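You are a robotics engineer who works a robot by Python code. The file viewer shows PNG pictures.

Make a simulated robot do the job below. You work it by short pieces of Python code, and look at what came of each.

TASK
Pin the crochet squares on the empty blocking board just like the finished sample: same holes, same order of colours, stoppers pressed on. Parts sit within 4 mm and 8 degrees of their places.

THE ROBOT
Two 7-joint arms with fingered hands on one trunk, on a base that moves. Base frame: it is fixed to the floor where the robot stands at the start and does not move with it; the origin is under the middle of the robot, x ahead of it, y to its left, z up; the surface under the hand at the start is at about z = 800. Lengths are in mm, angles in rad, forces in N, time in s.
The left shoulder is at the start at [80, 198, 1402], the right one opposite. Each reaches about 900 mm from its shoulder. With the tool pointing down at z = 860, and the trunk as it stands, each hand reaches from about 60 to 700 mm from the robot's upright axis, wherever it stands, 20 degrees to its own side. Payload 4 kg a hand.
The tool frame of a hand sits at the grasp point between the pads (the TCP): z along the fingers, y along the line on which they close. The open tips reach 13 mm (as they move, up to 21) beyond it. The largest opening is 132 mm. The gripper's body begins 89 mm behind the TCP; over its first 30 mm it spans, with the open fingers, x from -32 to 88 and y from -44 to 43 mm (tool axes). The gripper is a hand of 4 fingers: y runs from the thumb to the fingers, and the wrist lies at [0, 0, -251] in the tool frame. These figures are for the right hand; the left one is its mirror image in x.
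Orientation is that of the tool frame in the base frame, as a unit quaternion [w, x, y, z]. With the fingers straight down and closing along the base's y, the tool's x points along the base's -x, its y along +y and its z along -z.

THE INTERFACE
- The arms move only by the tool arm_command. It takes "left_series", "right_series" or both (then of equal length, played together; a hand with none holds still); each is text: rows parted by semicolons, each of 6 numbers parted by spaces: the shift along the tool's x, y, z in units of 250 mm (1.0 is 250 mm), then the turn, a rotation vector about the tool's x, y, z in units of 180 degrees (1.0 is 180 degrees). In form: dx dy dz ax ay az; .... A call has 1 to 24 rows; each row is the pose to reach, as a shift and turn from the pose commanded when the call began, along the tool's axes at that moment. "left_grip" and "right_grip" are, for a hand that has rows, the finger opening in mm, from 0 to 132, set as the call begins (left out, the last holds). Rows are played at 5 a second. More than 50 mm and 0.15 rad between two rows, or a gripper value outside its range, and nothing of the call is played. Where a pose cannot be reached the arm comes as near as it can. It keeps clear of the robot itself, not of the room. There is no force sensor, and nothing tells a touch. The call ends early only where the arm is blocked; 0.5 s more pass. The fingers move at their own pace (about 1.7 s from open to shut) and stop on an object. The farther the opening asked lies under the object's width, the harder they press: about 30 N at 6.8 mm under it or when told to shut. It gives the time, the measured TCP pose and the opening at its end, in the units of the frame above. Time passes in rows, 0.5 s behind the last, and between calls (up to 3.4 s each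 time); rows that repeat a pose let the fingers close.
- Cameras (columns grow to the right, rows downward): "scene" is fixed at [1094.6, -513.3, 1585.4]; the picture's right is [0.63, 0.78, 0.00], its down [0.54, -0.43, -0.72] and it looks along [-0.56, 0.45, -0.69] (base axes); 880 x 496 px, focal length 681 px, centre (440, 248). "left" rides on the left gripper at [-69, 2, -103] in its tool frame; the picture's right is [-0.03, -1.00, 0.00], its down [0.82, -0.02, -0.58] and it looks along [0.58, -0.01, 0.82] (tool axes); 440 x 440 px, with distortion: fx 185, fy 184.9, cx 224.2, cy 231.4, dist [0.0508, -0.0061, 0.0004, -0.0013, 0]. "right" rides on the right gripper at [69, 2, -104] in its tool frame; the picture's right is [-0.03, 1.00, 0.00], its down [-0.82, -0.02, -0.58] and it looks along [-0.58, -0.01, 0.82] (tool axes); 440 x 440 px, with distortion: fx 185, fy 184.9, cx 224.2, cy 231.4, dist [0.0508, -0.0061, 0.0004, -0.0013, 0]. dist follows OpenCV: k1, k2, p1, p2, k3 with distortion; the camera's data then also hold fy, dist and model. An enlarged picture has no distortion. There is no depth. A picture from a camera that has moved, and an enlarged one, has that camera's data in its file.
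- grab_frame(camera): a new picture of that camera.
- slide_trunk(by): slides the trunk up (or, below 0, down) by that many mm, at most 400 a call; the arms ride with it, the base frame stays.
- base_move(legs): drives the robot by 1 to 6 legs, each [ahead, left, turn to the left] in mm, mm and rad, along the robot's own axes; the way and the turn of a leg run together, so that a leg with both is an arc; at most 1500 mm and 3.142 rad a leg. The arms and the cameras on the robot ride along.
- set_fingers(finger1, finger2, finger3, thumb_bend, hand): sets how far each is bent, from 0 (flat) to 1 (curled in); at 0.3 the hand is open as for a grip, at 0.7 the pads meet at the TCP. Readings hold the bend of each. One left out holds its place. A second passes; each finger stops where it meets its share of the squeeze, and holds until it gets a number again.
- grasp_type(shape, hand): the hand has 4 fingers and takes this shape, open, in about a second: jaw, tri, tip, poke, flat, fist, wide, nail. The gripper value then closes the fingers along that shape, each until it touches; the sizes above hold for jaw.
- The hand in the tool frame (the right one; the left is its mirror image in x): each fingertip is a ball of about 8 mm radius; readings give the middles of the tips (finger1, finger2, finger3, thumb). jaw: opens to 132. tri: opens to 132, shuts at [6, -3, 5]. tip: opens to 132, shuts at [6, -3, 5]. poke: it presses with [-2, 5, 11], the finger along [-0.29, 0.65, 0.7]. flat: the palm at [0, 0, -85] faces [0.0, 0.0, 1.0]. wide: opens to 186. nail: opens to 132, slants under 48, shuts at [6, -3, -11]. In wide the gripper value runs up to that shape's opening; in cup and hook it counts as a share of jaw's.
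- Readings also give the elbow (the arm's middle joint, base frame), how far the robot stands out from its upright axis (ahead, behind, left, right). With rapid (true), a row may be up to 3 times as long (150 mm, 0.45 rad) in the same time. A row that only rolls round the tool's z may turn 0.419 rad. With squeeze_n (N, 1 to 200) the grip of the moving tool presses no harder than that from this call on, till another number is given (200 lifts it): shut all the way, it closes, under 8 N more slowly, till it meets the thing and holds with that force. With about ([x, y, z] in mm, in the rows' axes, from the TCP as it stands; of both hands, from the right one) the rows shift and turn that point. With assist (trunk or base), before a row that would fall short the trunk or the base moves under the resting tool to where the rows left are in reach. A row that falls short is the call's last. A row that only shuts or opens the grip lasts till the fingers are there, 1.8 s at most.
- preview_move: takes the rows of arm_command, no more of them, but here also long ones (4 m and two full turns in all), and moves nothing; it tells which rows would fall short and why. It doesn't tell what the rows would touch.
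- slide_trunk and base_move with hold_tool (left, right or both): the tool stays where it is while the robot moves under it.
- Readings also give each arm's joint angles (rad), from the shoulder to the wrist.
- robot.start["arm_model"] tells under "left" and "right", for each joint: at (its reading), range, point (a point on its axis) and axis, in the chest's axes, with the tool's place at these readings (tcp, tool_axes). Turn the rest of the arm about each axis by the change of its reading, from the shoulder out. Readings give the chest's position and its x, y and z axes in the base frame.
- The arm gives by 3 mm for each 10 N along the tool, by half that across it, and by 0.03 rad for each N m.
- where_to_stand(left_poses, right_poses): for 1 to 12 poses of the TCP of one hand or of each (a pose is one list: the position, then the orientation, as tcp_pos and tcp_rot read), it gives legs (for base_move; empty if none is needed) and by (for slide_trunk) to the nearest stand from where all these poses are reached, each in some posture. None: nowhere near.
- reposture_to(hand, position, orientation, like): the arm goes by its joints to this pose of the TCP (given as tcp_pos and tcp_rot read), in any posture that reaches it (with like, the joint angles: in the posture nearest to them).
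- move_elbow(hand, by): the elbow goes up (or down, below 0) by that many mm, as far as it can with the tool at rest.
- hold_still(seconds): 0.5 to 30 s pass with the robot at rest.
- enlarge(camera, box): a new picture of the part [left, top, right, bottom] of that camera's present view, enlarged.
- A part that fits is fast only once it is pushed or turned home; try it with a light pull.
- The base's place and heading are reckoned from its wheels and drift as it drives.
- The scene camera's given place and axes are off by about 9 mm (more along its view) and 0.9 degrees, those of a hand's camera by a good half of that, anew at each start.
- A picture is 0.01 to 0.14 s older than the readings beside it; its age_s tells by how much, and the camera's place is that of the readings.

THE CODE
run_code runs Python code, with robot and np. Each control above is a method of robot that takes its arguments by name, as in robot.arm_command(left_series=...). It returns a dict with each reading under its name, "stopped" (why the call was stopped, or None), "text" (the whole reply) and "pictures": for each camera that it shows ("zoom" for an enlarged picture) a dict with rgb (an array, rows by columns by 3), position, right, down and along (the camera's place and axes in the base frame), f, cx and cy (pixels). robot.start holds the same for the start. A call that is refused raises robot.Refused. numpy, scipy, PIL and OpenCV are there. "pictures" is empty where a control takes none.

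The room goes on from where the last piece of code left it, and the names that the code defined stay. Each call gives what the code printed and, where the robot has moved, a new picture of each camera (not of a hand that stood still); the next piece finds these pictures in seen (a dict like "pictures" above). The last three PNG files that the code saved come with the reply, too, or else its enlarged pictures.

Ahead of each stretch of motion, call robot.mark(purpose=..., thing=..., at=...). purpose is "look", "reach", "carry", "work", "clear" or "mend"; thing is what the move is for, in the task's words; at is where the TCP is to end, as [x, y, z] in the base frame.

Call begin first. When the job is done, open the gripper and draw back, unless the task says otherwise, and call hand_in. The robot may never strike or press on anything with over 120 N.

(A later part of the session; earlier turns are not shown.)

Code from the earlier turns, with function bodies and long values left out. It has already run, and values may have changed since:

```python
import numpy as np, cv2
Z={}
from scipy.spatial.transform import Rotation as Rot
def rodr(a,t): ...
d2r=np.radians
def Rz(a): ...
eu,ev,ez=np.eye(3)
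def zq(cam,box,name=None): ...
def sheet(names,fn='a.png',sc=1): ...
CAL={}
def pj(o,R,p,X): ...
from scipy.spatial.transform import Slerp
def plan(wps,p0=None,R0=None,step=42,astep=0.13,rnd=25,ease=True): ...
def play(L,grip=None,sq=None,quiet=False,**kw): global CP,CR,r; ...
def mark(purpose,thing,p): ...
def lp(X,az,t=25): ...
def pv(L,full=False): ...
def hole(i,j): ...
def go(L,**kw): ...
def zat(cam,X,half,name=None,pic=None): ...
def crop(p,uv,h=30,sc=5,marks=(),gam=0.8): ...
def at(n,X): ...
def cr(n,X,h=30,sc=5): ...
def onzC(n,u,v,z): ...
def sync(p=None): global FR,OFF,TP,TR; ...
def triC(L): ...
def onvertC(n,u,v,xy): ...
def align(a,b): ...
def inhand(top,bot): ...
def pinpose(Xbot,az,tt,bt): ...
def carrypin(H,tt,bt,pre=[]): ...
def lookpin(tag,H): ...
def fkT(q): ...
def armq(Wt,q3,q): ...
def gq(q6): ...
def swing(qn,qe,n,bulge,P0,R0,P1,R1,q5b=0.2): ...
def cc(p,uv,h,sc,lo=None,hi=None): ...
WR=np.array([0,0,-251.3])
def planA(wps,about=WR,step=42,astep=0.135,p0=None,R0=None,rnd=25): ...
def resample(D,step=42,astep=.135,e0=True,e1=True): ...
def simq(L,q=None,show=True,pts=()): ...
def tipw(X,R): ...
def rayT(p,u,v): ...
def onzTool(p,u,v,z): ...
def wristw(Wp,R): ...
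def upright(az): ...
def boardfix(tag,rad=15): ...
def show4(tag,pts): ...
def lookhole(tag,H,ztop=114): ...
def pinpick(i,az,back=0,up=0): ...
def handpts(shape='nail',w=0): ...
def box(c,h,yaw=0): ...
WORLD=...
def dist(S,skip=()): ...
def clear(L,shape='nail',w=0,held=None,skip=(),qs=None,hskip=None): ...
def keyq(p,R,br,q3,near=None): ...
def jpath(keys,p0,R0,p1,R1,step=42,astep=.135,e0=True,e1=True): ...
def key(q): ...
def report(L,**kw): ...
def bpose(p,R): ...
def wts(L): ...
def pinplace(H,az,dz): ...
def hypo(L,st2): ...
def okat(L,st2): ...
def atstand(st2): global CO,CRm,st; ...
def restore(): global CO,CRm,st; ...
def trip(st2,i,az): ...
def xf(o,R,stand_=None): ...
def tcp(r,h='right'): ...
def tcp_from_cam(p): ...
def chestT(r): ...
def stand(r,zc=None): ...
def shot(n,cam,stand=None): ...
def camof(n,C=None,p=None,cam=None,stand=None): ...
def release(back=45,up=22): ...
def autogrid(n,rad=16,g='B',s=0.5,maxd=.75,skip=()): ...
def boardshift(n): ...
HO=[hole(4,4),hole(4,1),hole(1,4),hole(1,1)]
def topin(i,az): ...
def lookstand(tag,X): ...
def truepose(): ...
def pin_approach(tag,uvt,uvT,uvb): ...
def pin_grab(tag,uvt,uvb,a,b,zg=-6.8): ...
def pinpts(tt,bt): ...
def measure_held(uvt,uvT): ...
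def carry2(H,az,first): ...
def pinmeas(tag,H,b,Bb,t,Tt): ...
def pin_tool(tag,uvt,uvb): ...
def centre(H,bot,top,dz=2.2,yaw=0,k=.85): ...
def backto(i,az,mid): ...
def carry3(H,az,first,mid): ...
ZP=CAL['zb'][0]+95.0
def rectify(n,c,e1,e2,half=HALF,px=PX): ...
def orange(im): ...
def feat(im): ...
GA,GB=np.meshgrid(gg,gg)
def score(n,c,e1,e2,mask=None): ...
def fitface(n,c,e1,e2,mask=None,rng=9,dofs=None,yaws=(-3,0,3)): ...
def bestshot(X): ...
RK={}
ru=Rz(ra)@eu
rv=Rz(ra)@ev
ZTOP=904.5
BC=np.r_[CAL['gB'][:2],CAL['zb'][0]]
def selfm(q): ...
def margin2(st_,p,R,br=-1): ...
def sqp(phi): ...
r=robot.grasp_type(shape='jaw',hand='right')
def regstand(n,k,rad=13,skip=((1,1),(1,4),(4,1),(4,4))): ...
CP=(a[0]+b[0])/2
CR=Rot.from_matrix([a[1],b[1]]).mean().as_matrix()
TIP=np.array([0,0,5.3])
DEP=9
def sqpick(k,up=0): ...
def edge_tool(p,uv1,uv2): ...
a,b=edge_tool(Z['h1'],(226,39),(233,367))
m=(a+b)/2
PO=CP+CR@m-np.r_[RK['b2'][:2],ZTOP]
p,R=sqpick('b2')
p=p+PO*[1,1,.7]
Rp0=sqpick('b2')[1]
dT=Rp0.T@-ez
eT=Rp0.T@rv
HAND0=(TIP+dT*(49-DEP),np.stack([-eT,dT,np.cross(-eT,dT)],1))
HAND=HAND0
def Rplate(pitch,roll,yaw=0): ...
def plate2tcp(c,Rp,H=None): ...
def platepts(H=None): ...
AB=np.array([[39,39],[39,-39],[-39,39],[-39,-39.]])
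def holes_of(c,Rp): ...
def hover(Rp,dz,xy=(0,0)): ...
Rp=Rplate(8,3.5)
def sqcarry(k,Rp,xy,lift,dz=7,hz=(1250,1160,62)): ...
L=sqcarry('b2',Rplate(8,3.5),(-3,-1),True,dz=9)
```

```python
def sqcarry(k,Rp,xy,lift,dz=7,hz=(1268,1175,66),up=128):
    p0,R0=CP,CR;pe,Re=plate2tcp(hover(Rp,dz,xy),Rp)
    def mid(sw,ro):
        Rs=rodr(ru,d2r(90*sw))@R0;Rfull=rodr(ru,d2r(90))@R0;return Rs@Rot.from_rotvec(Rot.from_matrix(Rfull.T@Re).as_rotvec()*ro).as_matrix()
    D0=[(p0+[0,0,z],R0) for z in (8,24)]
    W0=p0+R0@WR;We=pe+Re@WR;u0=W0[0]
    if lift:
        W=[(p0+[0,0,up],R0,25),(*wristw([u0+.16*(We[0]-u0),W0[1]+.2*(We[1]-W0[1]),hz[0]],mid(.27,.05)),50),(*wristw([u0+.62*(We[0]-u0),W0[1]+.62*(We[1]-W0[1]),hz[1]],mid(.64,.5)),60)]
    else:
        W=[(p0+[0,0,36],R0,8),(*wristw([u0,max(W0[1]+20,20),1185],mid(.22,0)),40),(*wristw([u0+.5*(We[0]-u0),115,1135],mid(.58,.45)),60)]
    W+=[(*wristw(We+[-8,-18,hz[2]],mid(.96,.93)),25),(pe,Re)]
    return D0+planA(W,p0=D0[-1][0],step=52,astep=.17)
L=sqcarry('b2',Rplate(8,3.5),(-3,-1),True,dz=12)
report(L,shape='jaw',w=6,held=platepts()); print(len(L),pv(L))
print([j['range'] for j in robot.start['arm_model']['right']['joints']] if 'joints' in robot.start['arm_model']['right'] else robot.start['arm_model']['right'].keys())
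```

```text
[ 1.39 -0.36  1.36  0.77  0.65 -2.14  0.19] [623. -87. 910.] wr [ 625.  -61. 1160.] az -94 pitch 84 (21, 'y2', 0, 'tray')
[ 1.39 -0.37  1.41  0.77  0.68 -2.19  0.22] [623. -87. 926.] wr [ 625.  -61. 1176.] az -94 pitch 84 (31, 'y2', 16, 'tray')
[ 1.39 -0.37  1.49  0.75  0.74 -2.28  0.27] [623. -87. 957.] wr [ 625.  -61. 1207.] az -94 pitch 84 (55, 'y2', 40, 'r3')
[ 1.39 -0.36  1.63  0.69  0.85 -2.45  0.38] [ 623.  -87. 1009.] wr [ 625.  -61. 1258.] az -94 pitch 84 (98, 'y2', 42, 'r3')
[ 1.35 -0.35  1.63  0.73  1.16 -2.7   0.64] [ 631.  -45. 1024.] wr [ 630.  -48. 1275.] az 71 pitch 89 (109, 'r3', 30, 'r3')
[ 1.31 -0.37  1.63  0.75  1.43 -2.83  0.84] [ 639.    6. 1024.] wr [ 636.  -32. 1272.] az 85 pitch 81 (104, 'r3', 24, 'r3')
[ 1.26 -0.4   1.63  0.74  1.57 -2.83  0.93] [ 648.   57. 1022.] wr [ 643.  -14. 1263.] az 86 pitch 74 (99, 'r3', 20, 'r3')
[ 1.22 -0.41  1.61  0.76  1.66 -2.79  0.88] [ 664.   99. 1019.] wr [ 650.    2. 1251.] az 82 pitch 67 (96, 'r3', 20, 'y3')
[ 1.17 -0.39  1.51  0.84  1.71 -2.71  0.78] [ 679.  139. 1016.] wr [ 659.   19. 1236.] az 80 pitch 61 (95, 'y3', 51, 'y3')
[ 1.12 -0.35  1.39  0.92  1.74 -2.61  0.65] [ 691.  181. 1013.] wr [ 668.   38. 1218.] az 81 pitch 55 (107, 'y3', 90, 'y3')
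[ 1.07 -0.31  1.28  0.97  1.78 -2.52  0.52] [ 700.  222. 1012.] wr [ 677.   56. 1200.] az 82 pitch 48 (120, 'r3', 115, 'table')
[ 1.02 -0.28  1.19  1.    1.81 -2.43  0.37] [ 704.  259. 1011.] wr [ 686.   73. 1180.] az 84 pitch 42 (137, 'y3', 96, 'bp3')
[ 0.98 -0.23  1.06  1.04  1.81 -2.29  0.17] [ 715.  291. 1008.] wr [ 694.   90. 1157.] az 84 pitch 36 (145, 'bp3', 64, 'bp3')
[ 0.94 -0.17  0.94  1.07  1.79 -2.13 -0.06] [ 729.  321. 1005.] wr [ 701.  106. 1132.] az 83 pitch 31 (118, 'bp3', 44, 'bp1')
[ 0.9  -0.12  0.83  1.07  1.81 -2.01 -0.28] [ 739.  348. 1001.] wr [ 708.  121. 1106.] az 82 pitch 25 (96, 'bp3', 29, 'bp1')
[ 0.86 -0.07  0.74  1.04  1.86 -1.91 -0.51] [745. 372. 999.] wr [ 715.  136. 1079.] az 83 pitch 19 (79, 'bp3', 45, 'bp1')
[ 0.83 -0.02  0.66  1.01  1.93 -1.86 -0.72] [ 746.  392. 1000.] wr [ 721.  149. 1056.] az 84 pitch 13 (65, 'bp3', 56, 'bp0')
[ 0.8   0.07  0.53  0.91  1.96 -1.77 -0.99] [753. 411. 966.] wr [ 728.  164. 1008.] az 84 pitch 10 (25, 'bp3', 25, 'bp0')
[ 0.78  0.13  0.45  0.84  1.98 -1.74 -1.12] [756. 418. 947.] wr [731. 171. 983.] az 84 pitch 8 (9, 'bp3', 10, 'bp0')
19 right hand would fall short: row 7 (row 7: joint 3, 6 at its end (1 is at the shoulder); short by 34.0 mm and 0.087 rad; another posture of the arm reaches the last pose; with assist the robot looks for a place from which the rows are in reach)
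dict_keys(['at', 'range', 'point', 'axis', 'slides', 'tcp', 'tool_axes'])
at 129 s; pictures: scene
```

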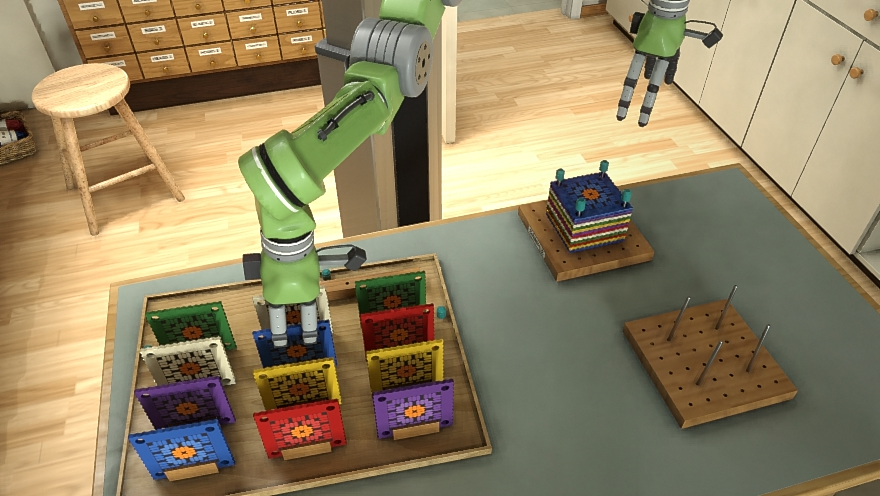

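```python
def sqcarry(k,Rp,xy,du=0,dz=7,up=40,w1=(.2,1215,.2),w2=(.5,135,1165,.58,.35),hz=64):
    p0,R0=CP,CR;pe,Re=plate2tcp(hover(Rp,dz,xy),Rp)
    def mid(sw,ro):
        Rs=rodr(ru,d2r(90*sw))@R0;Rfull=rodr(ru,d2r(90))@R0;return Rs@Rot.from_rotvec(Rot.from_matrix(Rfull.T@Re).as_rotvec()*ro).as_matrix()
    D0=[(p0+[0,0,z],R0) for z in (8,24)]
    W0=p0+R0@WR;We=pe+Re@WR;u0=W0[0]
    W=[(p0+[0,0,up],R0,8)]
    if du: W+=[(p0+[0,0,up+22]+ru*du+rv*12,R0,20)]
    A=W0+ru*du;A=A+rv*(w1[0]*(We[1]-W0[1]));A[2]=w1[1]
    W+=[(*wristw(A,mid(w1[2],0)),40),(*wristw([A[0]+w2[0]*(We[0]-A[0]),w2[1],w2[2]],mid(w2[3],w2[4])),60)]
    W+=[(*wristw(We+[-8,-18,hz],mid(.96,.93)),25),(pe,Re)]
    return D0+planA(W,p0=D0[-1][0],step=52,astep=.17)
L=sqcarry('b2',Rplate(8,3.5),(-3,-1),du=29,dz=12,w1=(.25,1225,.27),w2=(.45,85,1170,.6,.35))
report(L,shape='jaw',w=6,held=platepts()); print(len(L),pv(L))
print(robot.start['arm_model']['right']['range'])
```

```text
[ 1.39 -0.36  1.36  0.77  0.65 -2.14  0.19] [623. -87. 910.] wr [ 625.  -61. 1160.] az -94 pitch 84 (21, 'y2', 0, 'tray')
[ 1.39 -0.37  1.41  0.77  0.68 -2.19  0.22] [623. -87. 926.] wr [ 625.  -61. 1176.] az -94 pitch 84 (31, 'y2', 16, 'tray')
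[ 1.36 -0.33  1.46  0.72  0.72 -2.26  0.28] [635. -83. 951.] wr [ 637.  -57. 1200.] az -94 pitch 84 (43, 'y2', 37, 'r3')
[ 1.31 -0.31  1.53  0.63  0.85 -2.33  0.41] [654. -45. 964.] wr [ 655.  -41. 1216.] az -94 pitch 89 (49, 'y2', 24, 'y2')
[ 1.27 -0.35  1.63  0.56  1.02 -2.4   0.52] [659.   4. 970.] wr [ 657.  -27. 1220.] az 86 pitch 83 (53, 'y3', 23, 'y3')
[ 1.24 -0.38  1.62  0.6   1.24 -2.5   0.68] [664.  54. 977.] wr [ 659.  -10. 1220.] az 86 pitch 75 (56, 'y3', 22, 'y3')
[ 1.19 -0.4   1.63  0.61  1.35 -2.48  0.69] [673.  99. 982.] wr [ 663.    7. 1215.] az 84 pitch 68 (58, 'y3', 12, 'y3')
[ 1.15 -0.41  1.6   0.63  1.44 -2.43  0.61] [685. 142. 984.] wr [ 669.   25. 1206.] az 82 pitch 62 (67, 'y3', 34, 'y3')
[ 1.09 -0.4   1.55  0.65  1.51 -2.37  0.52] [696. 187. 987.] wr [ 677.   46. 1194.] az 82 pitch 55 (92, 'y3', 75, 'y3')
[ 1.04 -0.39  1.5   0.67  1.58 -2.3   0.42] [702. 230. 989.] wr [ 684.   65. 1179.] az 84 pitch 49 (113, 'r3', 90, 'table')
[ 1.   -0.36  1.43  0.68  1.64 -2.24  0.3 ] [706. 268. 991.] wr [ 691.   84. 1161.] az 85 pitch 43 (135, 'y3', 77, 'bp3')
[ 0.96 -0.32  1.33  0.73  1.65 -2.12  0.12] [721. 293. 991.] wr [ 696.   96. 1146.] az 83 pitch 38 (134, 'bp3', 55, 'bp3')
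[ 0.93 -0.29  1.24  0.77  1.68 -2.02 -0.07] [733. 316. 992.] wr [ 701.  108. 1128.] az 81 pitch 33 (114, 'bp3', 39, 'bp3')
[ 0.91 -0.24  1.15  0.78  1.72 -1.94 -0.26] [742. 338. 992.] wr [ 707.  119. 1109.] az 81 pitch 28 (97, 'bp3', 19, 'bp1')
[ 0.88 -0.2   1.06  0.78  1.77 -1.87 -0.45] [747. 359. 993.] wr [ 712.  130. 1089.] az 81 pitch 23 (82, 'bp3', 23, 'bp1')
[ 0.85 -0.15  0.98  0.77  1.84 -1.83 -0.65] [749. 378. 994.] wr [ 717.  141. 1069.] az 82 pitch 17 (71, 'bp3', 42, 'bp1')
[ 0.83 -0.11  0.91  0.76  1.93 -1.83 -0.82] [746. 393. 998.] wr [ 721.  149. 1053.] az 84 pitch 13 (62, 'bp3', 54, 'bp0')
[ 0.8   0.    0.76  0.68  1.96 -1.76 -1.06] [753. 411. 965.] wr [ 728.  164. 1007.] az 84 pitch 10 (24, 'bp3', 25, 'bp0')
[ 0.78  0.07  0.67  0.63  1.98 -1.73 -1.19] [756. 418. 947.] wr [731. 171. 983.] az 84 pitch 8 (9, 'bp3', 10, 'bp0')
19 every row is in reach
[[-1.8675, 1.8675], [-1.15192, 2.16421], [-0.45379, 1.65806], [0.03491, 2.56563], [-2.86234, 2.86234], [-2.86234, 2.86234], [-3.00197, 3.00197]]
at 129 s; pictures: scene
```

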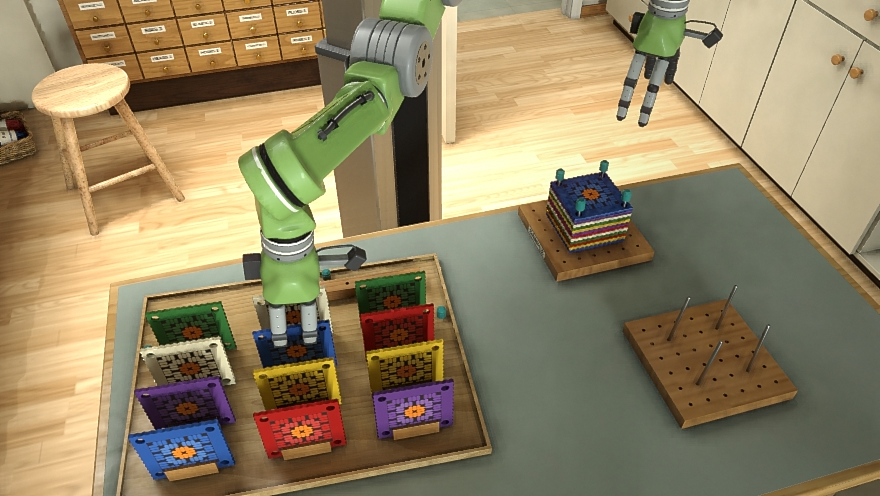

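```python
def dense(L,n=3):
    out=[];P=[(CP,CR)]+list(L)
    for (p,R),(p2,R2) in zip(P[:-1],P[1:]):
        w=Rot.from_matrix(R.T@R2).as_rotvec()
        for i in range(1,n+1): out.append((p+(p2-p)*i/n,R@Rot.from_rotvec(w*i/n).as_matrix()))
    return out
def minclear(L,a=0,b=None,**kw):
    D=dense(L)[3*a:(None if b is None else 3*b)];c=clear(D,**kw)
    h=min(c,key=lambda x:x[0])[:2]
    return h+(min(c,key=lambda x:x[2])[2:] if kw.get('held') is not None else ())
def sqcarry(k,Rp,xy,du=0,dz=7,up=42,w1=(.2,1215,.2),w2=(.5,135,1165,.58,.35),hz=64):
    p0,R0=CP,CR;pe,Re=plate2tcp(hover(Rp,dz,xy),Rp)
    def mid(sw,ro):
        Rs=rodr(ru,d2r(90*sw))@R0;Rfull=rodr(ru,d2r(90))@R0;return Rs@Rot.from_rotvec(Rot.from_matrix(Rfull.T@Re).as_rotvec()*ro).as_matrix()
    D0=[(p0+[0,0,z],R0) for z in (7,20,36)]
    W0=p0+R0@WR;We=pe+Re@WR;u0=W0[0]
    W=[]
    if du: W+=[(p0+[0,0,up+22]+ru*du+rv*12,R0,20)]
    A=W0+ru*du;A=A+rv*(w1[0]*(We[1]-W0[1]));A[2]=w1[1]
    W+=[(*wristw(A,mid(w1[2],0)),40),(*wristw([A[0]+w2[0]*(We[0]-A[0]),w2[1],w2[2]],mid(w2[3],w2[4])),60)]
    W+=[(*wristw(We+[-8,-18,hz],mid(.96,.93)),25),(pe,Re)]
    return D0+planA(W,p0=D0[-1][0],step=52,astep=.17)
L=sqcarry('b2',Rplate(8,3.5),(-3,-1),du=28,dz=12,w1=(.3,1226,.33),w2=(.45,92,1170,.63,.35),hz=66)
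c=minclear(L,2,len(L)-1,shape='jaw',w=6,held=platepts());print(c,len(L),pv(L))
if c[0]>=15 and c[2]>=15:
    mark('carry','blue square',L[-1][0]);go(L,rapid=True)
```

```text
(24, 'bp3', 17, 'tray') 20 every row is in reach
t 133.2 stop None cmd [756.36 418.24 946.64] err [ 0.24  1.74 -2.54] ang [-0.48 -2.72  3.36] w 2.5 q [ 0.78  0.07  0.59  0.74  1.98 -1.74 -1.14]
at 133 s; pictures: scene, right
```

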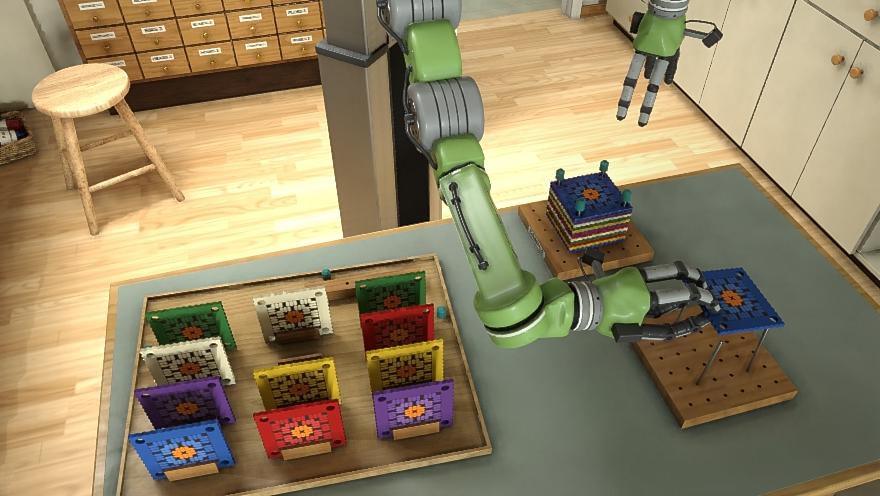

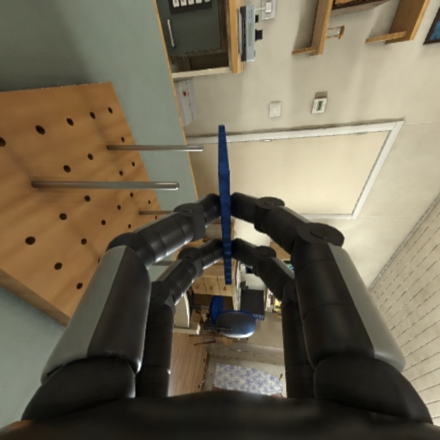

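```python
sync();print(TP,OFF,Rot.from_matrix(TR@CR.T).as_rotvec()*1000)
c0=TP+TR@HAND[0];Rp0=TR@HAND[1];print(c0,Rp0)
zat('scene',c0+[0,0,-10],50,'h1s')
zq('right',[130,90,290,250],'h1r');shot('h1r','right')
c,e1,e2,sc=fitface('h1s',c0+Rp0[:,2]*3,Rp0[:,0],Rp0[:,1],mask=(GB>-22));print(c-Rp0[:,2]*3,c-Rp0[:,2]*3-c0,e1,e2,sc)
im=Z['h1s']['rgb'].copy();im=(255*(im/255.)**.7).astype(np.uint8)
for a,b in AB:
    uv=at('h1s',c+e1*a+e2*b);cv2.drawMarker(im,(int(uv[0]),int(uv[1])),(255,0,0),0,9,1)
for a,b in [(49,49),(49,-49),(-49,49),(-49,-49)]:
    uv=at('h1s',c+e1*a+e2*b);cv2.drawMarker(im,(int(uv[0]),int(uv[1])),(255,255,0),0,9,1)
sheet([im],'a.png');sheet(['h1r'],'b.png',sc=2)
print(AB,HO)
```

```text
[755.99 418.81 944.66] [-0.37  0.57 -1.98] [ 1.4  -2.74  4.1 ]
[756.29 463.65 938.39] [[ 1.   -0.01  0.06]
 [-0.    0.99  0.14]
 [-0.06 -0.14  0.99]]
[758.02 463.78 938.27] [ 1.72  0.13 -0.12] [ 1.   -0.01 -0.06] [ 0.    0.99 -0.14] 0.9250937700271606
[[ 39.  39.]
 [ 39. -39.]
 [-39.  39.]
 [-39. -39.]] [array([798.77, 503.14, 822.55]), array([798.91, 425.13, 822.55]), array([720.75, 503.01, 822.55]), array([720.89, 424.99, 822.55])]
at 133 s; pictures: a.png, b.png
```

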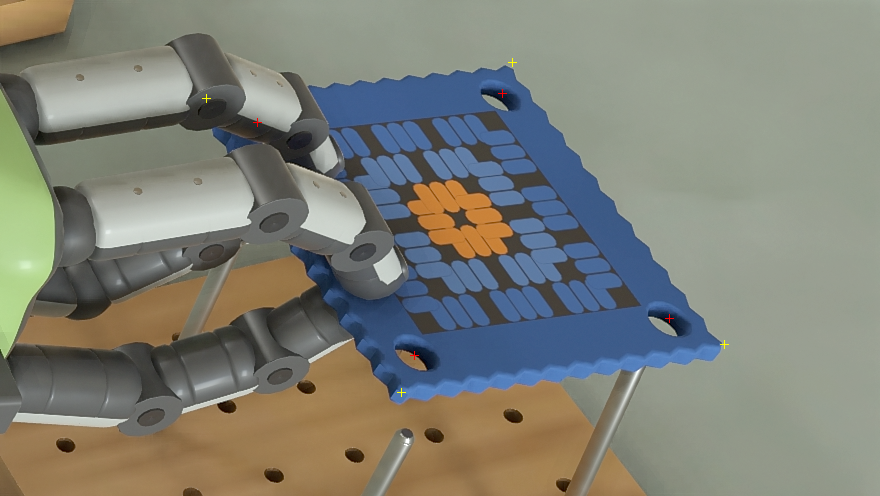

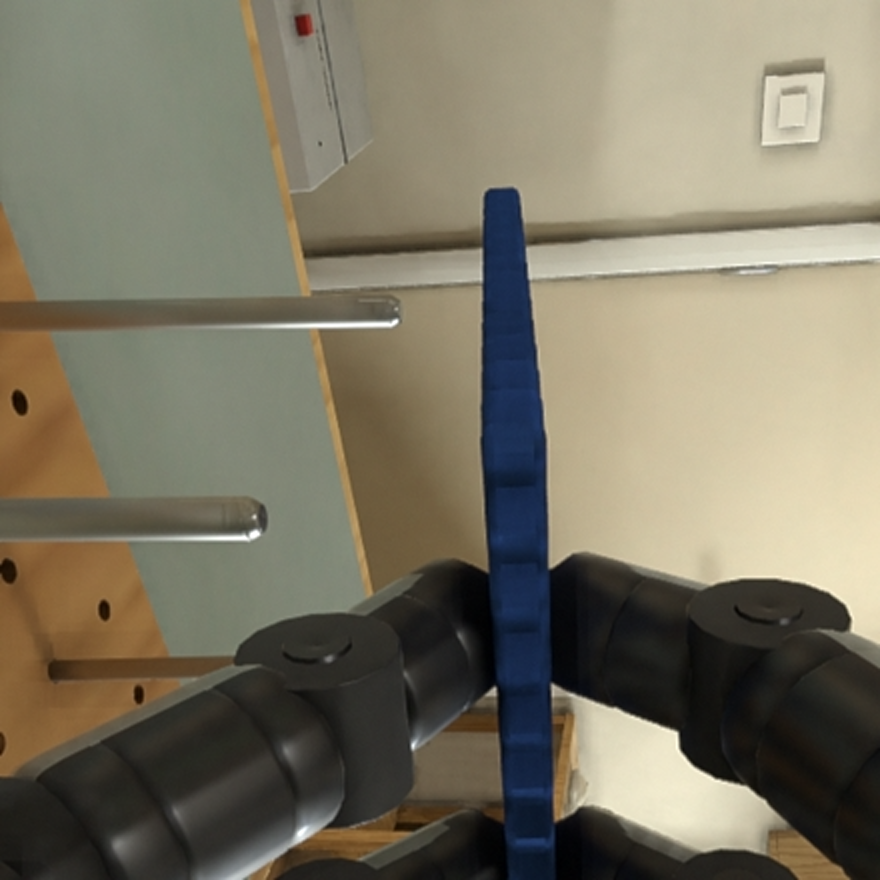

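```python
PT=[HO[i]+[*o,ZP-HO[i][2]] for i,o in enumerate([(-4.1,-1.3),(2.7,3.9),(2.9,-2.7),(3.2,3.6)])]
cpl=c-Rp0[:,2]*3;Rp=np.stack([e1,e2,np.cross(e1,e2)],1)
im=cv2.resize(Z['h1r']['rgb'],None,fx=2,fy=2,interpolation=cv2.INTER_CUBIC)
for X in PT:
    uv=at('h1r',X)*2;print(uv);cv2.drawMarker(im,(int(uv[0]),int(uv[1])),(255,0,0),0,11,1)
for a,b in [(-49,49),(-49,-49),(-49,0),(0,-49),(-25,-49)]:
    for h in (-3,3):
        uv=at('h1r',cpl+Rp@[a,b,h])*2;print(a,b,h,uv);cv2.drawMarker(im,(int(uv[0]),int(uv[1])),(255,255,0),0,11,1)
sheet([im],'b.png')
print(holes_of(cpl,Rp)-np.array(PT))
```

```text
[459.39 653.29]
[385.47 943.08]
[404.88 300.31]
[268.71 501.06]
-49 49 -3 [488.94 177.83]
-49 49 3 [525.89 176.55]
-49 -49 -3 [469.48 405.17]
-49 -49 3 [536.32 403.13]
-49 0 -3 [482.01 258.77]
-49 0 3 [529.6 257.2]
0 -49 -3 [493.47 808.19]
0 -49 3 [543.22 807.02]
-25 -49 -3 [482.99 632.19]
-25 -49 3 [540.21 630.67]
[[ 2.17 -0.22 10.15]
 [-4.89 -4.65 20.93]
 [-4.68  2.05 14.58]
 [-5.24 -3.48 25.36]]
at 133 s; pictures: b.png
```

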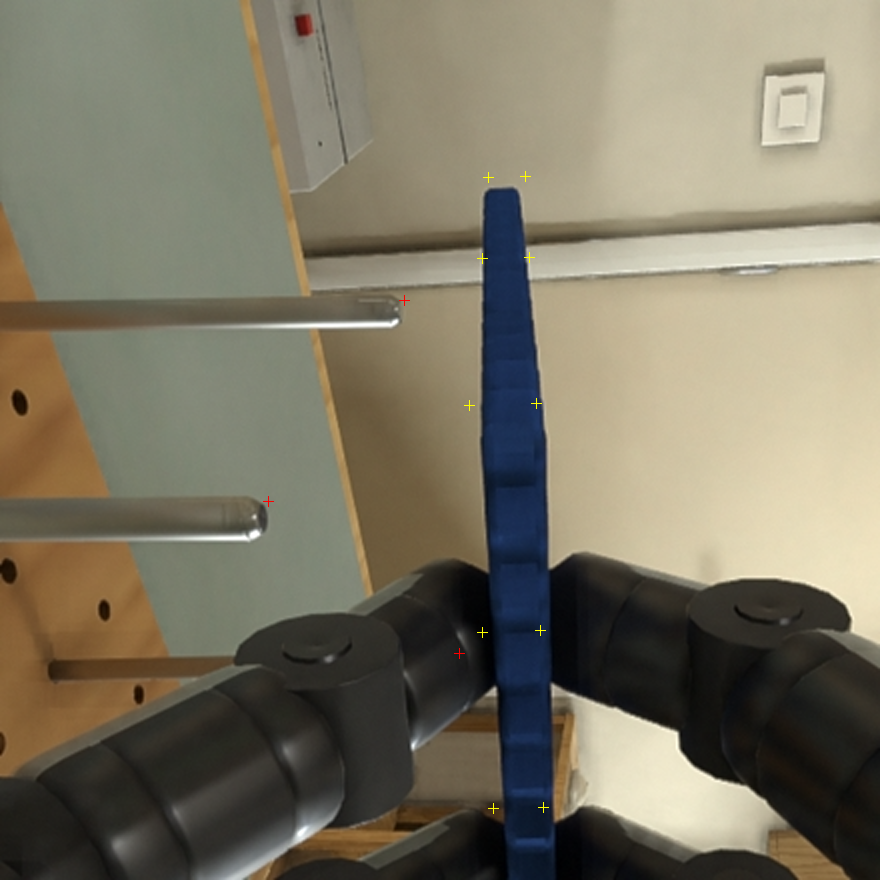

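```python
from scipy.ndimage import map_coordinates,gaussian_filter,gaussian_filter1d
def prof(n,Xs):
    uv=pj(*camof(n),Z[n],Xs.reshape(-1,3))-.5;g=np.log(Z[n]['rgb'].astype(float)+10)
    return np.stack([map_coordinates(g[...,k],[uv[:,1],uv[:,0]],order=1,mode='nearest') for k in range(3)],-1).reshape(*Xs.shape[:-1],3)
def plateplane(n,c,Rp,show=False):
    hs=np.arange(-8,8.01,.05);rowsA=[];vals=[]
    for a,b in [(-48,40),(-48,25),(-48,10),(-48,-10),(-48,-25),(-40,-48),(-34,-48),(-5,-48),(0,-48)]:
        t=np.array([0,1,0]) if a==-48 else np.array([1,0,0])
        X=np.array([[c+Rp@(np.array([a,b,h])+t*s) for h in hs] for s in np.linspace(-2,2,5)])
        p=prof(n,X).mean(0);g=np.linalg.norm(gaussian_filter1d(p,3,axis=0,order=1),axis=1)
        best=(-1,)
        for w in range(112,132):
            s=np.sqrt(g[:-w]*g[w:]);i=s.argmax()
            if s[i]>best[0]: best=(s[i],(hs[i]+hs[i+w])/2,w*.05)
        rowsA.append([1,a,b]);vals.append(best[1])
        if show: print(a,b,np.round(best,3))
    A=np.array(rowsA,float);y=np.array(vals);w=np.ones(len(y))
    for _ in range(6):
        x=np.linalg.solve((A*w[:,None]).T@A+np.diag([0,300,0]),(A*w[:,None]).T@y);e=y-A@x;w=1/(1+(e/.25)**2)
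    return x,e
def pinh(n,X):
    """height error of a pin top seen in the hand picture, and its sideways error"""
    o,R=camof(n);d=X-o;d[2]=0;d/=np.linalg.norm(d);s=np.cross(ez,d);ss=np.arange(-7,7.01,.05)
    P=np.array([[X+s*t+ez*h for t in ss] for h in np.linspace(-9,-3,13)]);g=np.linalg.norm(gaussian_filter1d(prof(n,P).mean(0),3,axis=0,order=1),axis=1)
    w=100;q=np.sqrt(g[:-w]*g[w:]);q=np.maximum(q,np.r_[np.sqrt(g[:-w-4]*g[w+4:]),0,0,0,0]);i=q.argmax();t0=(ss[i]+ss[i+w])/2
    hs=np.arange(-4,5,.05);P=np.array([[X+s*(t0+t)+ez*h for h in hs] for t in np.linspace(-1,1,9)]);p=prof(n,P)
    dv=np.linalg.norm(p-p[:,-15:].mean((0,1)),axis=2).mean(0);j=np.where(dv>.12)[0].max() if (dv>.12).any() else 0
    return hs[j],t0
x,e=plateplane('h1r',cpl,Rp,True);print(x,np.degrees(x[1:]),e)
print([pinh('h1r',PT[i]) for i in (2,3)])
```

```text
-48 40 [ 0.14 -0.85  5.6 ]
-48 25 [ 0.17 -0.6   5.6 ]
-48 10 [ 0.12 -0.3   5.6 ]
-48 -10 [0.18 0.05 5.6 ]
-48 -25 [0.21 0.35 5.6 ]
-40 -48 [0.24 0.88 5.95]
-34 -48 [0.2  0.93 5.95]
-5 -48 [0.16 1.2  6.  ]
0 -48 [0.14 1.2  5.9 ]
[ 0.26  0.01 -0.02] [ 0.44 -1.11] [ 0.03 -0.01  0.   -0.04 -0.03 -0.01 -0.    0.05  0.01]
[(np.float64(-0.5500000000000123), np.float64(-0.5000000000000231)), (np.float64(-0.2000000000000135), np.float64(-1.8500000000000183))]
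at 133 s; pictures: none, as the robot has not moved
```

```python
def measure(tag,pins=(2,3),rng=9,show=True,H=None,mask=None):
    """true pose of the held square; sets HAND (relative to the true tool pose)"""
    global HAND,PC,PR
    sync();H=H or HAND;c=TP+TR@H[0];Rp=TR@H[1]
    zat('scene',c+[0,0,-8],50,tag+'s');zq('right',[130,90,290,250],tag+'r');shot(tag+'r','right')
    mk=(GB>-20) if mask is None else mask
    c1,e1,e2,sc=fitface(tag+'s',c+Rp[:,2]*3,Rp[:,0],Rp[:,1],mask=mk,rng=rng);Rp=np.stack([e1,e2,np.cross(e1,e2)],1);c=c1-3*Rp[:,2]
    x,e=plateplane(tag+'r',c,Rp);ph=[pinh(tag+'r',PT[i]) for i in pins];dz=-np.mean([p[0] for p in ph]) if ph else DZC
    nn=Rp@[-x[1],-x[2],1];nn/=np.linalg.norm(nn);c=c+Rp[:,2]*x[0]+ez*dz;e1=e1-nn*(e1@nn);e1/=np.linalg.norm(e1);e2=np.cross(nn,e1)
    c1,e1,e2,sc=fitface(tag+'s',c+nn*3,e1,e2,mask=mk,rng=4,yaws=(0,));PR=np.stack([e1,e2,nn],1);PC=c1-3*nn
    HAND=(TR.T@(PC-TP),TR.T@PR)
    if show:
        print('plate',PC-[*BC[:2],0],'pitch %.1f roll %.1f yaw %.1f'%(np.degrees(-np.arcsin(e2[2])),np.degrees(-np.arcsin(e1[2])),np.degrees(np.arctan2(e1[1],e1[0]))),'score %.2f'%sc,'res %.2f'%np.abs(e).max(),'pins',np.round(ph,2).tolist(),'OFF',OFF)
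        print('in hand',HAND[0],np.degrees(Rot.from_matrix(HAND0[1].T@HAND[1]).as_rotvec()))
        print('hole-pin',np.round(holes_of(PC,PR)-np.array(PT),1).tolist())
    return PC,PR
DZC=.35
measure('h1')
```

```text
plate [ -1.39  -0.8  938.97] pitch 9.0 roll 2.8 yaw -0.4 score 0.97 res 0.05 pins [[-0.5, -0.5], [-0.25, -1.85]] OFF [-0.37  0.57 -1.98]
in hand [ 2.04  0.65 44.83] [-1.11 -0.44 -0.36]
hole-pin [[2.6, -0.8, 10.4], [-4.4, -5.0, 22.7], [-4.3, 1.3, 14.2], [-4.7, -4.0, 26.5]]
at 133 s; pictures: 562_zoom.png, 563_zoom.png
```

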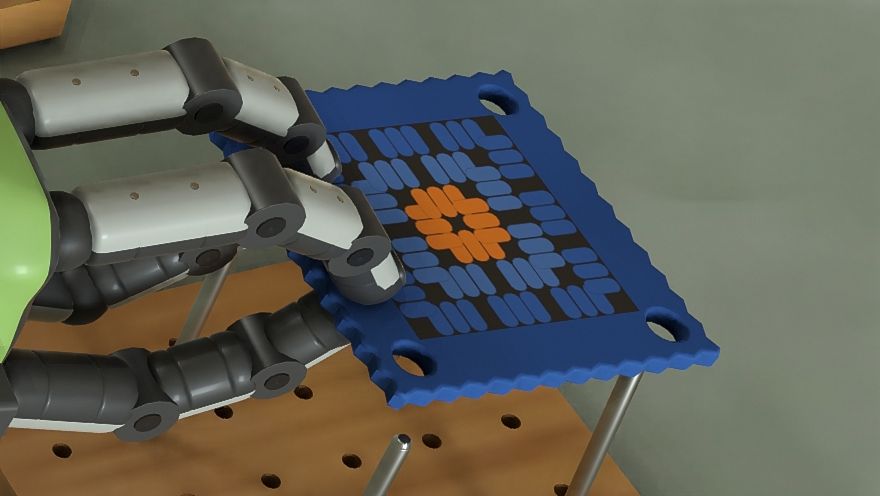

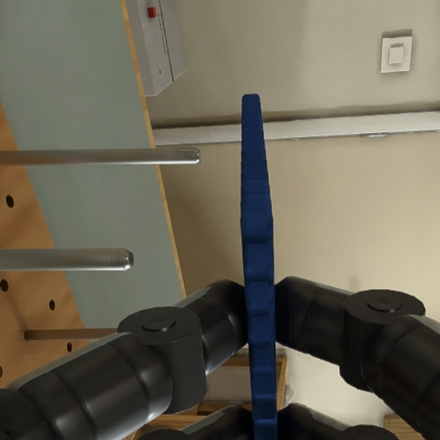

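```python
def onpin(i,Rp,off=(0,0),depth=0,X=None):
    X=PT[i] if X is None else X
    return X+[off[0],off[1],-depth]-Rp@[*AB[i],-3]
def cmd(c,Rp,k=.5):
    p,R=plate2tcp(c,Rp);dR=Rot.from_matrix(TR@CR.T).as_rotvec()
    return p-k*OFF,Rot.from_rotvec(-k*dR).as_matrix()@R
Rp=Rplate(10,5)
L=[cmd(onpin(0,Rp,(.5,0),d),Rp) for d in (-4,0,3.0)]
print([ (p.round(1)) for p,R in L],CP, clear(L,shape='jaw',w=6))
mark('carry','blue square',L[-1][0]);go(L)
measure('h2')
```

```text
[array([754.4, 419.9, 942.1]), array([754.4, 419.9, 938.1]), array([754.4, 419.9, 935.1])] [756.36 418.24 946.64] [(5, 'bp3'), (3, 'bp3'), (3, 'bp3')]
t 134.9 stop None cmd [754.4  419.85 935.12] err [ 0.85  0.76 -0.32] ang [ 1.42 -3.33  0.5 ] w 2.5 q [ 0.78  0.08  0.59  0.73  1.96 -1.73 -1.12]
plate [ -4.13   2.35 925.46] pitch 10.0 roll 5.0 yaw -0.8 score 0.97 res 0.03 pins [[4.95, -1.0], [1.05, -2.25]] OFF [1.53 1.08 0.24]
in hand [ 4.65 -2.72 46.23] [-1.09 -0.44 -0.2 ]
hole-pin [[-0.5, 1.9, -5.2], [-7.2, -2.0, 8.4], [-7.2, 4.5, 1.6], [-7.4, -0.6, 15.1]]
at 135 s; pictures: scene, right, 567_zoom.png, 568_zoom.png
```

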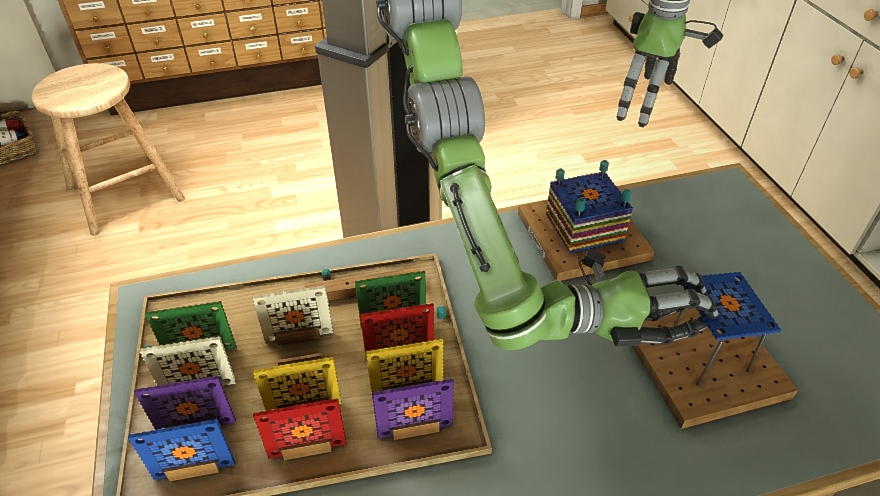

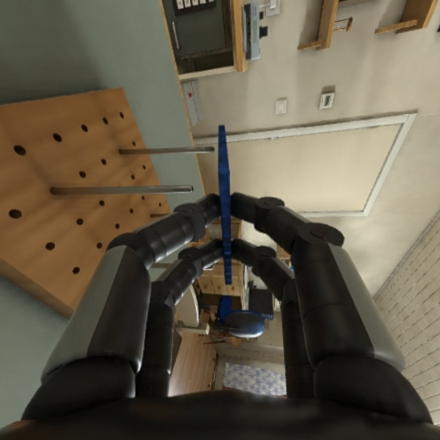

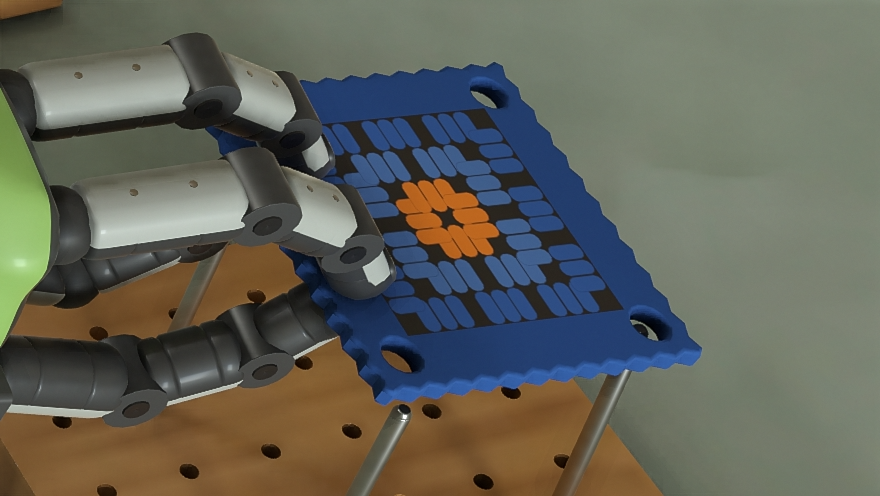

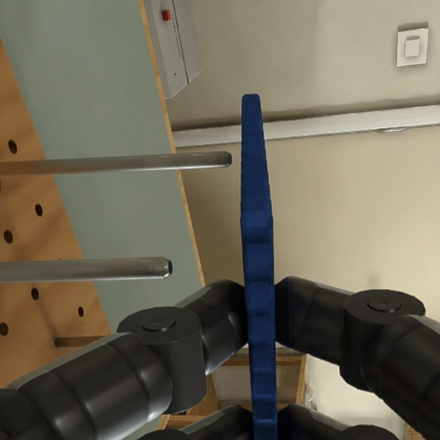

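```python
def pinh(n,X,rg=2.6):
    o,R=camof(n);d=X-o;el=-d[2]/np.linalg.norm(d[:2]);d[2]=0;d/=np.linalg.norm(d);s=np.cross(ez,d);ss=np.arange(-8,8.01,.05)
    P=np.array([[X+s*t+ez*h for t in ss] for h in np.linspace(-9,-3,13)]);g=np.linalg.norm(gaussian_filter1d(prof(n,P).mean(0),3,axis=0,order=1),axis=1)
    best=(-1,)
    for w in range(94,108):
        q=np.sqrt(g[:-w]*g[w:]);i=q.argmax()
        if q[i]>best[0]: best=(q[i],(ss[i]+ss[i+w])/2)
    t0=best[1];hs=np.arange(-rg,rg+.01,.05);P=np.array([[X+s*(t0+t)+ez*h for h in hs] for t in np.linspace(-.8,.8,9)])
    g=np.linalg.norm(gaussian_filter1d(prof(n,P),2.5,axis=1,order=1),axis=2).mean(0)
    pk=[i for i in range(1,len(g)-1) if g[i]>=g[i-1] and g[i]>=g[i+1] and g[i]>.45*g.max()]
    return hs[pk[-1] if pk else g.argmax()]-1.5*abs(el),t0
print([pinh('h1r',PT[i]) for i in (2,3)],[pinh('h2r',PT[i]) for i in (2,3)])
measure('h2',H=HAND0)
```

```text
[(np.float64(2.012642586519121), np.float64(4.599999999999955)), (np.float64(-0.9648203012389089), np.float64(-1.8750000000000218))] [(np.float64(0.34504277266621575), np.float64(4.874999999999955)), (np.float64(0.28189526148763366), np.float64(-2.275000000000021))]
plate [ -2.49   0.47 927.88] pitch 10.0 roll 5.0 yaw -0.7 score 0.97 res 0.05 pins [[1.25, 4.87], [0.28, -2.28]] OFF [1.53 1.08 0.24]
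in hand [ 3.   -0.48 44.16] [-1.1  -0.43 -0.17]
hole-pin [[1.1, 0.1, -2.8], [-5.6, -3.9, 10.8], [-5.5, 2.6, 4.0], [-5.8, -2.5, 17.6]]
at 135 s; pictures: 571_zoom.png, 572_zoom.png
```

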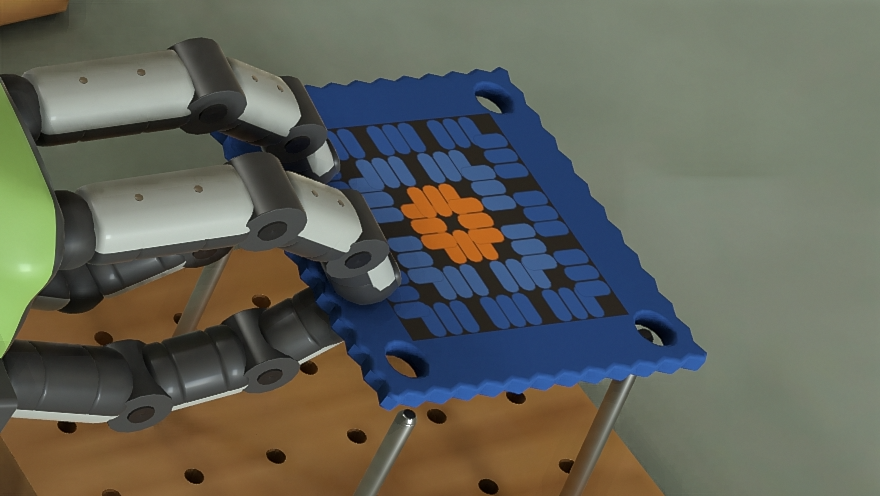

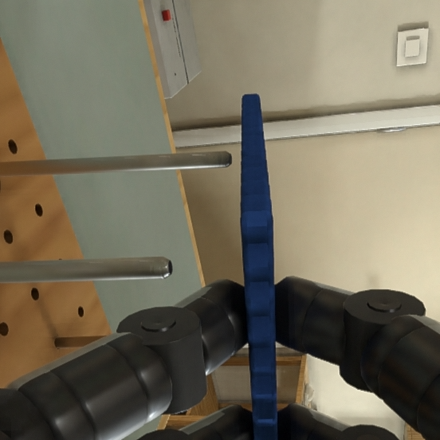

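```python
def pinh(n,X,rg=2.6,tc=-1.8):
    o,R=camof(n);d=X-o;el=-d[2]/np.linalg.norm(d[:2]);d[2]=0;d/=np.linalg.norm(d);s=np.cross(ez,d);ss=np.arange(tc-5,tc+5.01,.05)
    P=np.array([[X+s*t+ez*h for t in ss] for h in np.linspace(-14,-3,23)]);g=np.linalg.norm(gaussian_filter1d(prof(n,P).mean(0),3,axis=0,order=1),axis=1)
    best=(-1,)
    for w in range(94,108):
        q=np.sqrt(g[:-w]*g[w:]);i=q.argmax()
        if q[i]>best[0]: best=(q[i],(ss[i]+ss[i+w])/2)
    t0=best[1];hs=np.arange(-rg,rg+.01,.05);P=np.array([[X+s*(t0+t)+ez*h for h in hs] for t in np.linspace(-.8,.8,9)])
    g=np.linalg.norm(gaussian_filter1d(prof(n,P),2.5,axis=1,order=1),axis=2).mean(0)
    pk=[i for i in range(1,len(g)-1) if g[i]>=g[i-1] and g[i]>=g[i+1] and g[i]>.45*g.max()]
    return hs[pk[-1] if pk else g.argmax()]-1.5*abs(el),t0
print([pinh('h1r',PT[i]) for i in (2,3)],[pinh('h2r',PT[i]) for i in (2,3)])
measure('h2',H=HAND0)
Rp=Rplate(10,5)
L=[cmd(onpin(2,Rp,o,d),Rp) for o,d in (((-1.8,1.2),-3.2),((-.3,.4),-2),((-.3,.4),1),((-.3,.4),3))]
print([ (p.round(1)) for p,R in L],CP, clear(L,shape='jaw',w=6))
go(L)
measure('h3',pins=(3,),H=HAND0)
```

```text
[(np.float64(-1.2373574134808676), np.float64(-0.3250000000000228)), (np.float64(-0.9648203012389089), np.float64(-1.8250000000000175))] [(np.float64(0.04504277266621681), np.float64(-0.9250000000000211)), (np.float64(0.28189526148763366), np.float64(-2.225000000000016))]
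plate [ -2.05  -0.04 928.53] pitch 10.0 roll 5.0 yaw -0.7 score 0.97 res 0.05 pins [[0.05, -0.93], [0.28, -2.23]] OFF [1.53 1.08 0.24]
in hand [ 2.56  0.12 43.59] [-1.1  -0.43 -0.17]
hole-pin [[1.6, -0.4, -2.1], [-5.1, -4.4, 11.4], [-5.1, 2.1, 4.6], [-5.3, -3.0, 18.2]]
[array([758.4, 419.5, 933.8]), array([759.9, 418.7, 932.6]), array([759.9, 418.7, 929.6]), array([759.9, 418.7, 927.6])] [754.4  419.85 935.12] [(7, 'bp3'), (8, 'bp3'), (8, 'bp3'), (8, 'bp3')]
t 136.1 stop None cmd [759.88 418.66 927.61] err [ 1.14  0.36 -0.71] ang [ 1.07 -1.77  1.36] w 2.5 q [ 0.78  0.13  0.55  0.69  1.96 -1.73 -1.16]
plate [  2.89  -0.19 920.33] pitch 9.9 roll 5.0 yaw -0.7 score 0.97 res 0.06 pins [[0.83, -0.03]] OFF [-0.2   2.28  0.21]
in hand [ 1.27 -0.51 43.67] [-1.11 -0.43 -0.21]
hole-pin [[6.5, -0.5, -10.3], [-0.2, -4.6, 3.2], [-0.2, 2.0, -3.5], [-0.4, -3.2, 10.0]]
at 136 s; pictures: scene, right, 575_zoom.png, 579_zoom.png, 580_zoom.png
```

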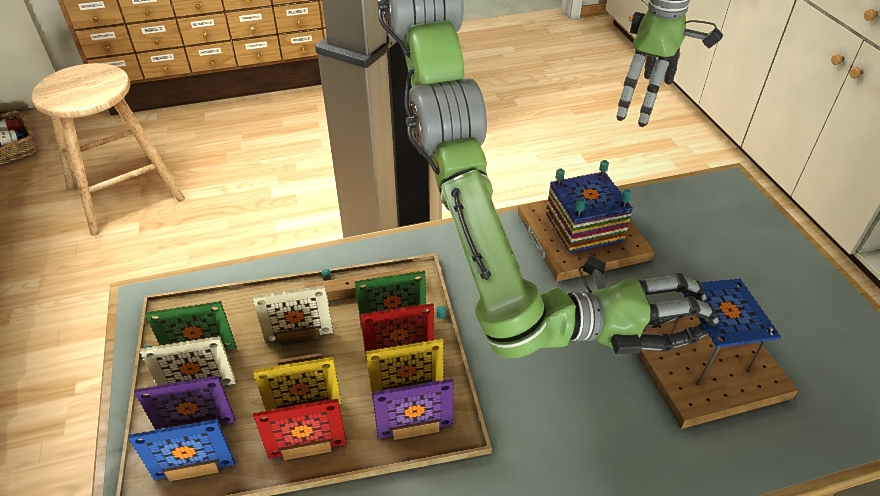

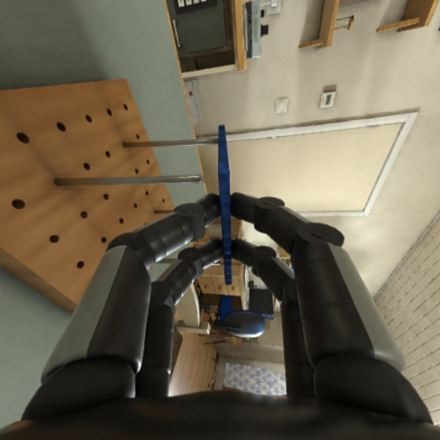

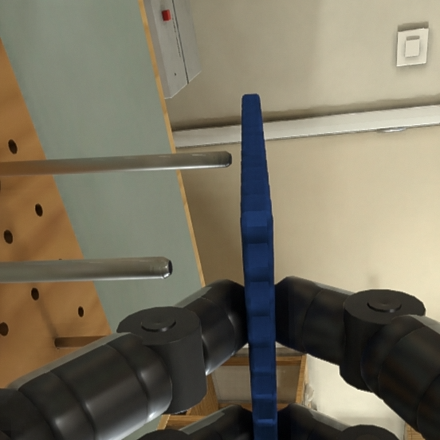

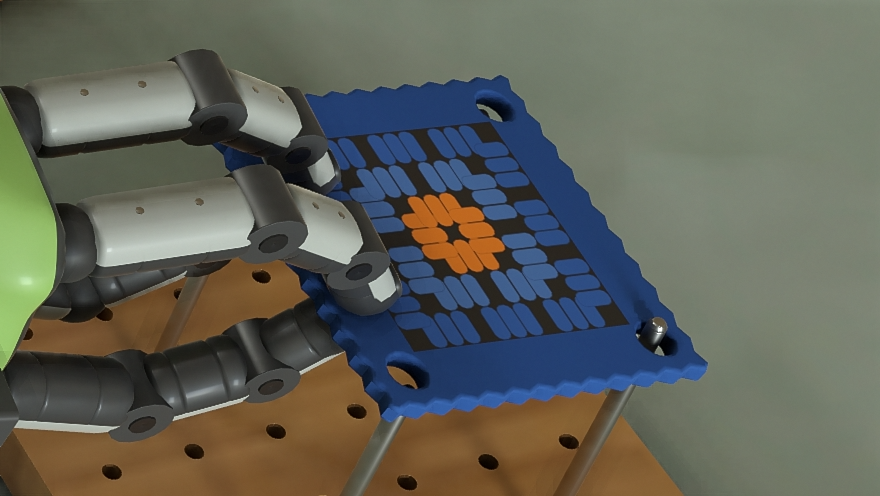

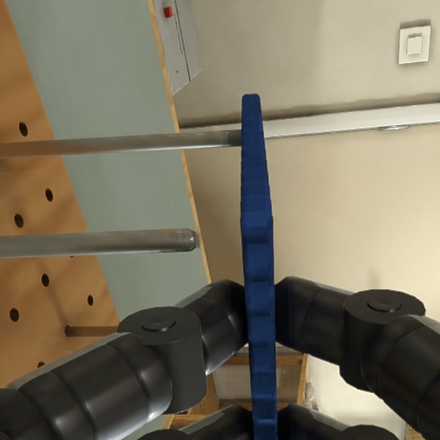

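```python
Rp=Rplate(10,5);Rq=Rplate(10,2.5);R0_=Rplate(10,0)
L=[cmd(onpin(1,Rp,(0,-1.2),-2.2),Rp,.3),cmd(onpin(1,Rp,(0,-.8),1.5),Rp,.3),cmd(onpin(3,Rq,(-.3,-.3),2),Rq,.3),cmd(onpin(3,R0_,(-1,-1),10),R0_,.3)]
print([ (p.round(1)) for p,R in L],CP, clear(L,shape='jaw',w=6))
go(L)
measure('h4',pins=(),H=HAND0)
```

```text
[array([759.9, 423.7, 926.7]), array([759.9, 424.1, 923. ]), array([759.8, 423.4, 917.4]), array([759. , 422.9, 910.9])] [759.88 418.66 927.61] [(7, 'bp3'), (7, 'bp3'), (8, 'bp3'), (8, 'bp3')]
t 137.4 stop None cmd [759.01 422.93 910.94] err [ 0.19 -1.63 -0.44] ang [-3.62  4.71 -1.31] w 2.5 q [ 0.78  0.16  0.48  0.67  1.97 -1.71 -1.3 ]
plate [  1.53   1.97 903.28] pitch 10.3 roll 0.1 yaw -0.1 score 0.97 res 0.04 pins [] OFF [-1.84 -1.47 -1.03]
in hand [ 0.42  0.6  45.25] [-1.12 -0.39 -0.26]
hole-pin [[5.7, 2.0, -24.3], [-1.3, -2.0, -10.4], [-1.2, 3.6, -24.1], [-1.8, -1.4, -10.2]]
at 137 s; pictures: scene, right, 585_zoom.png, 586_zoom.png
```

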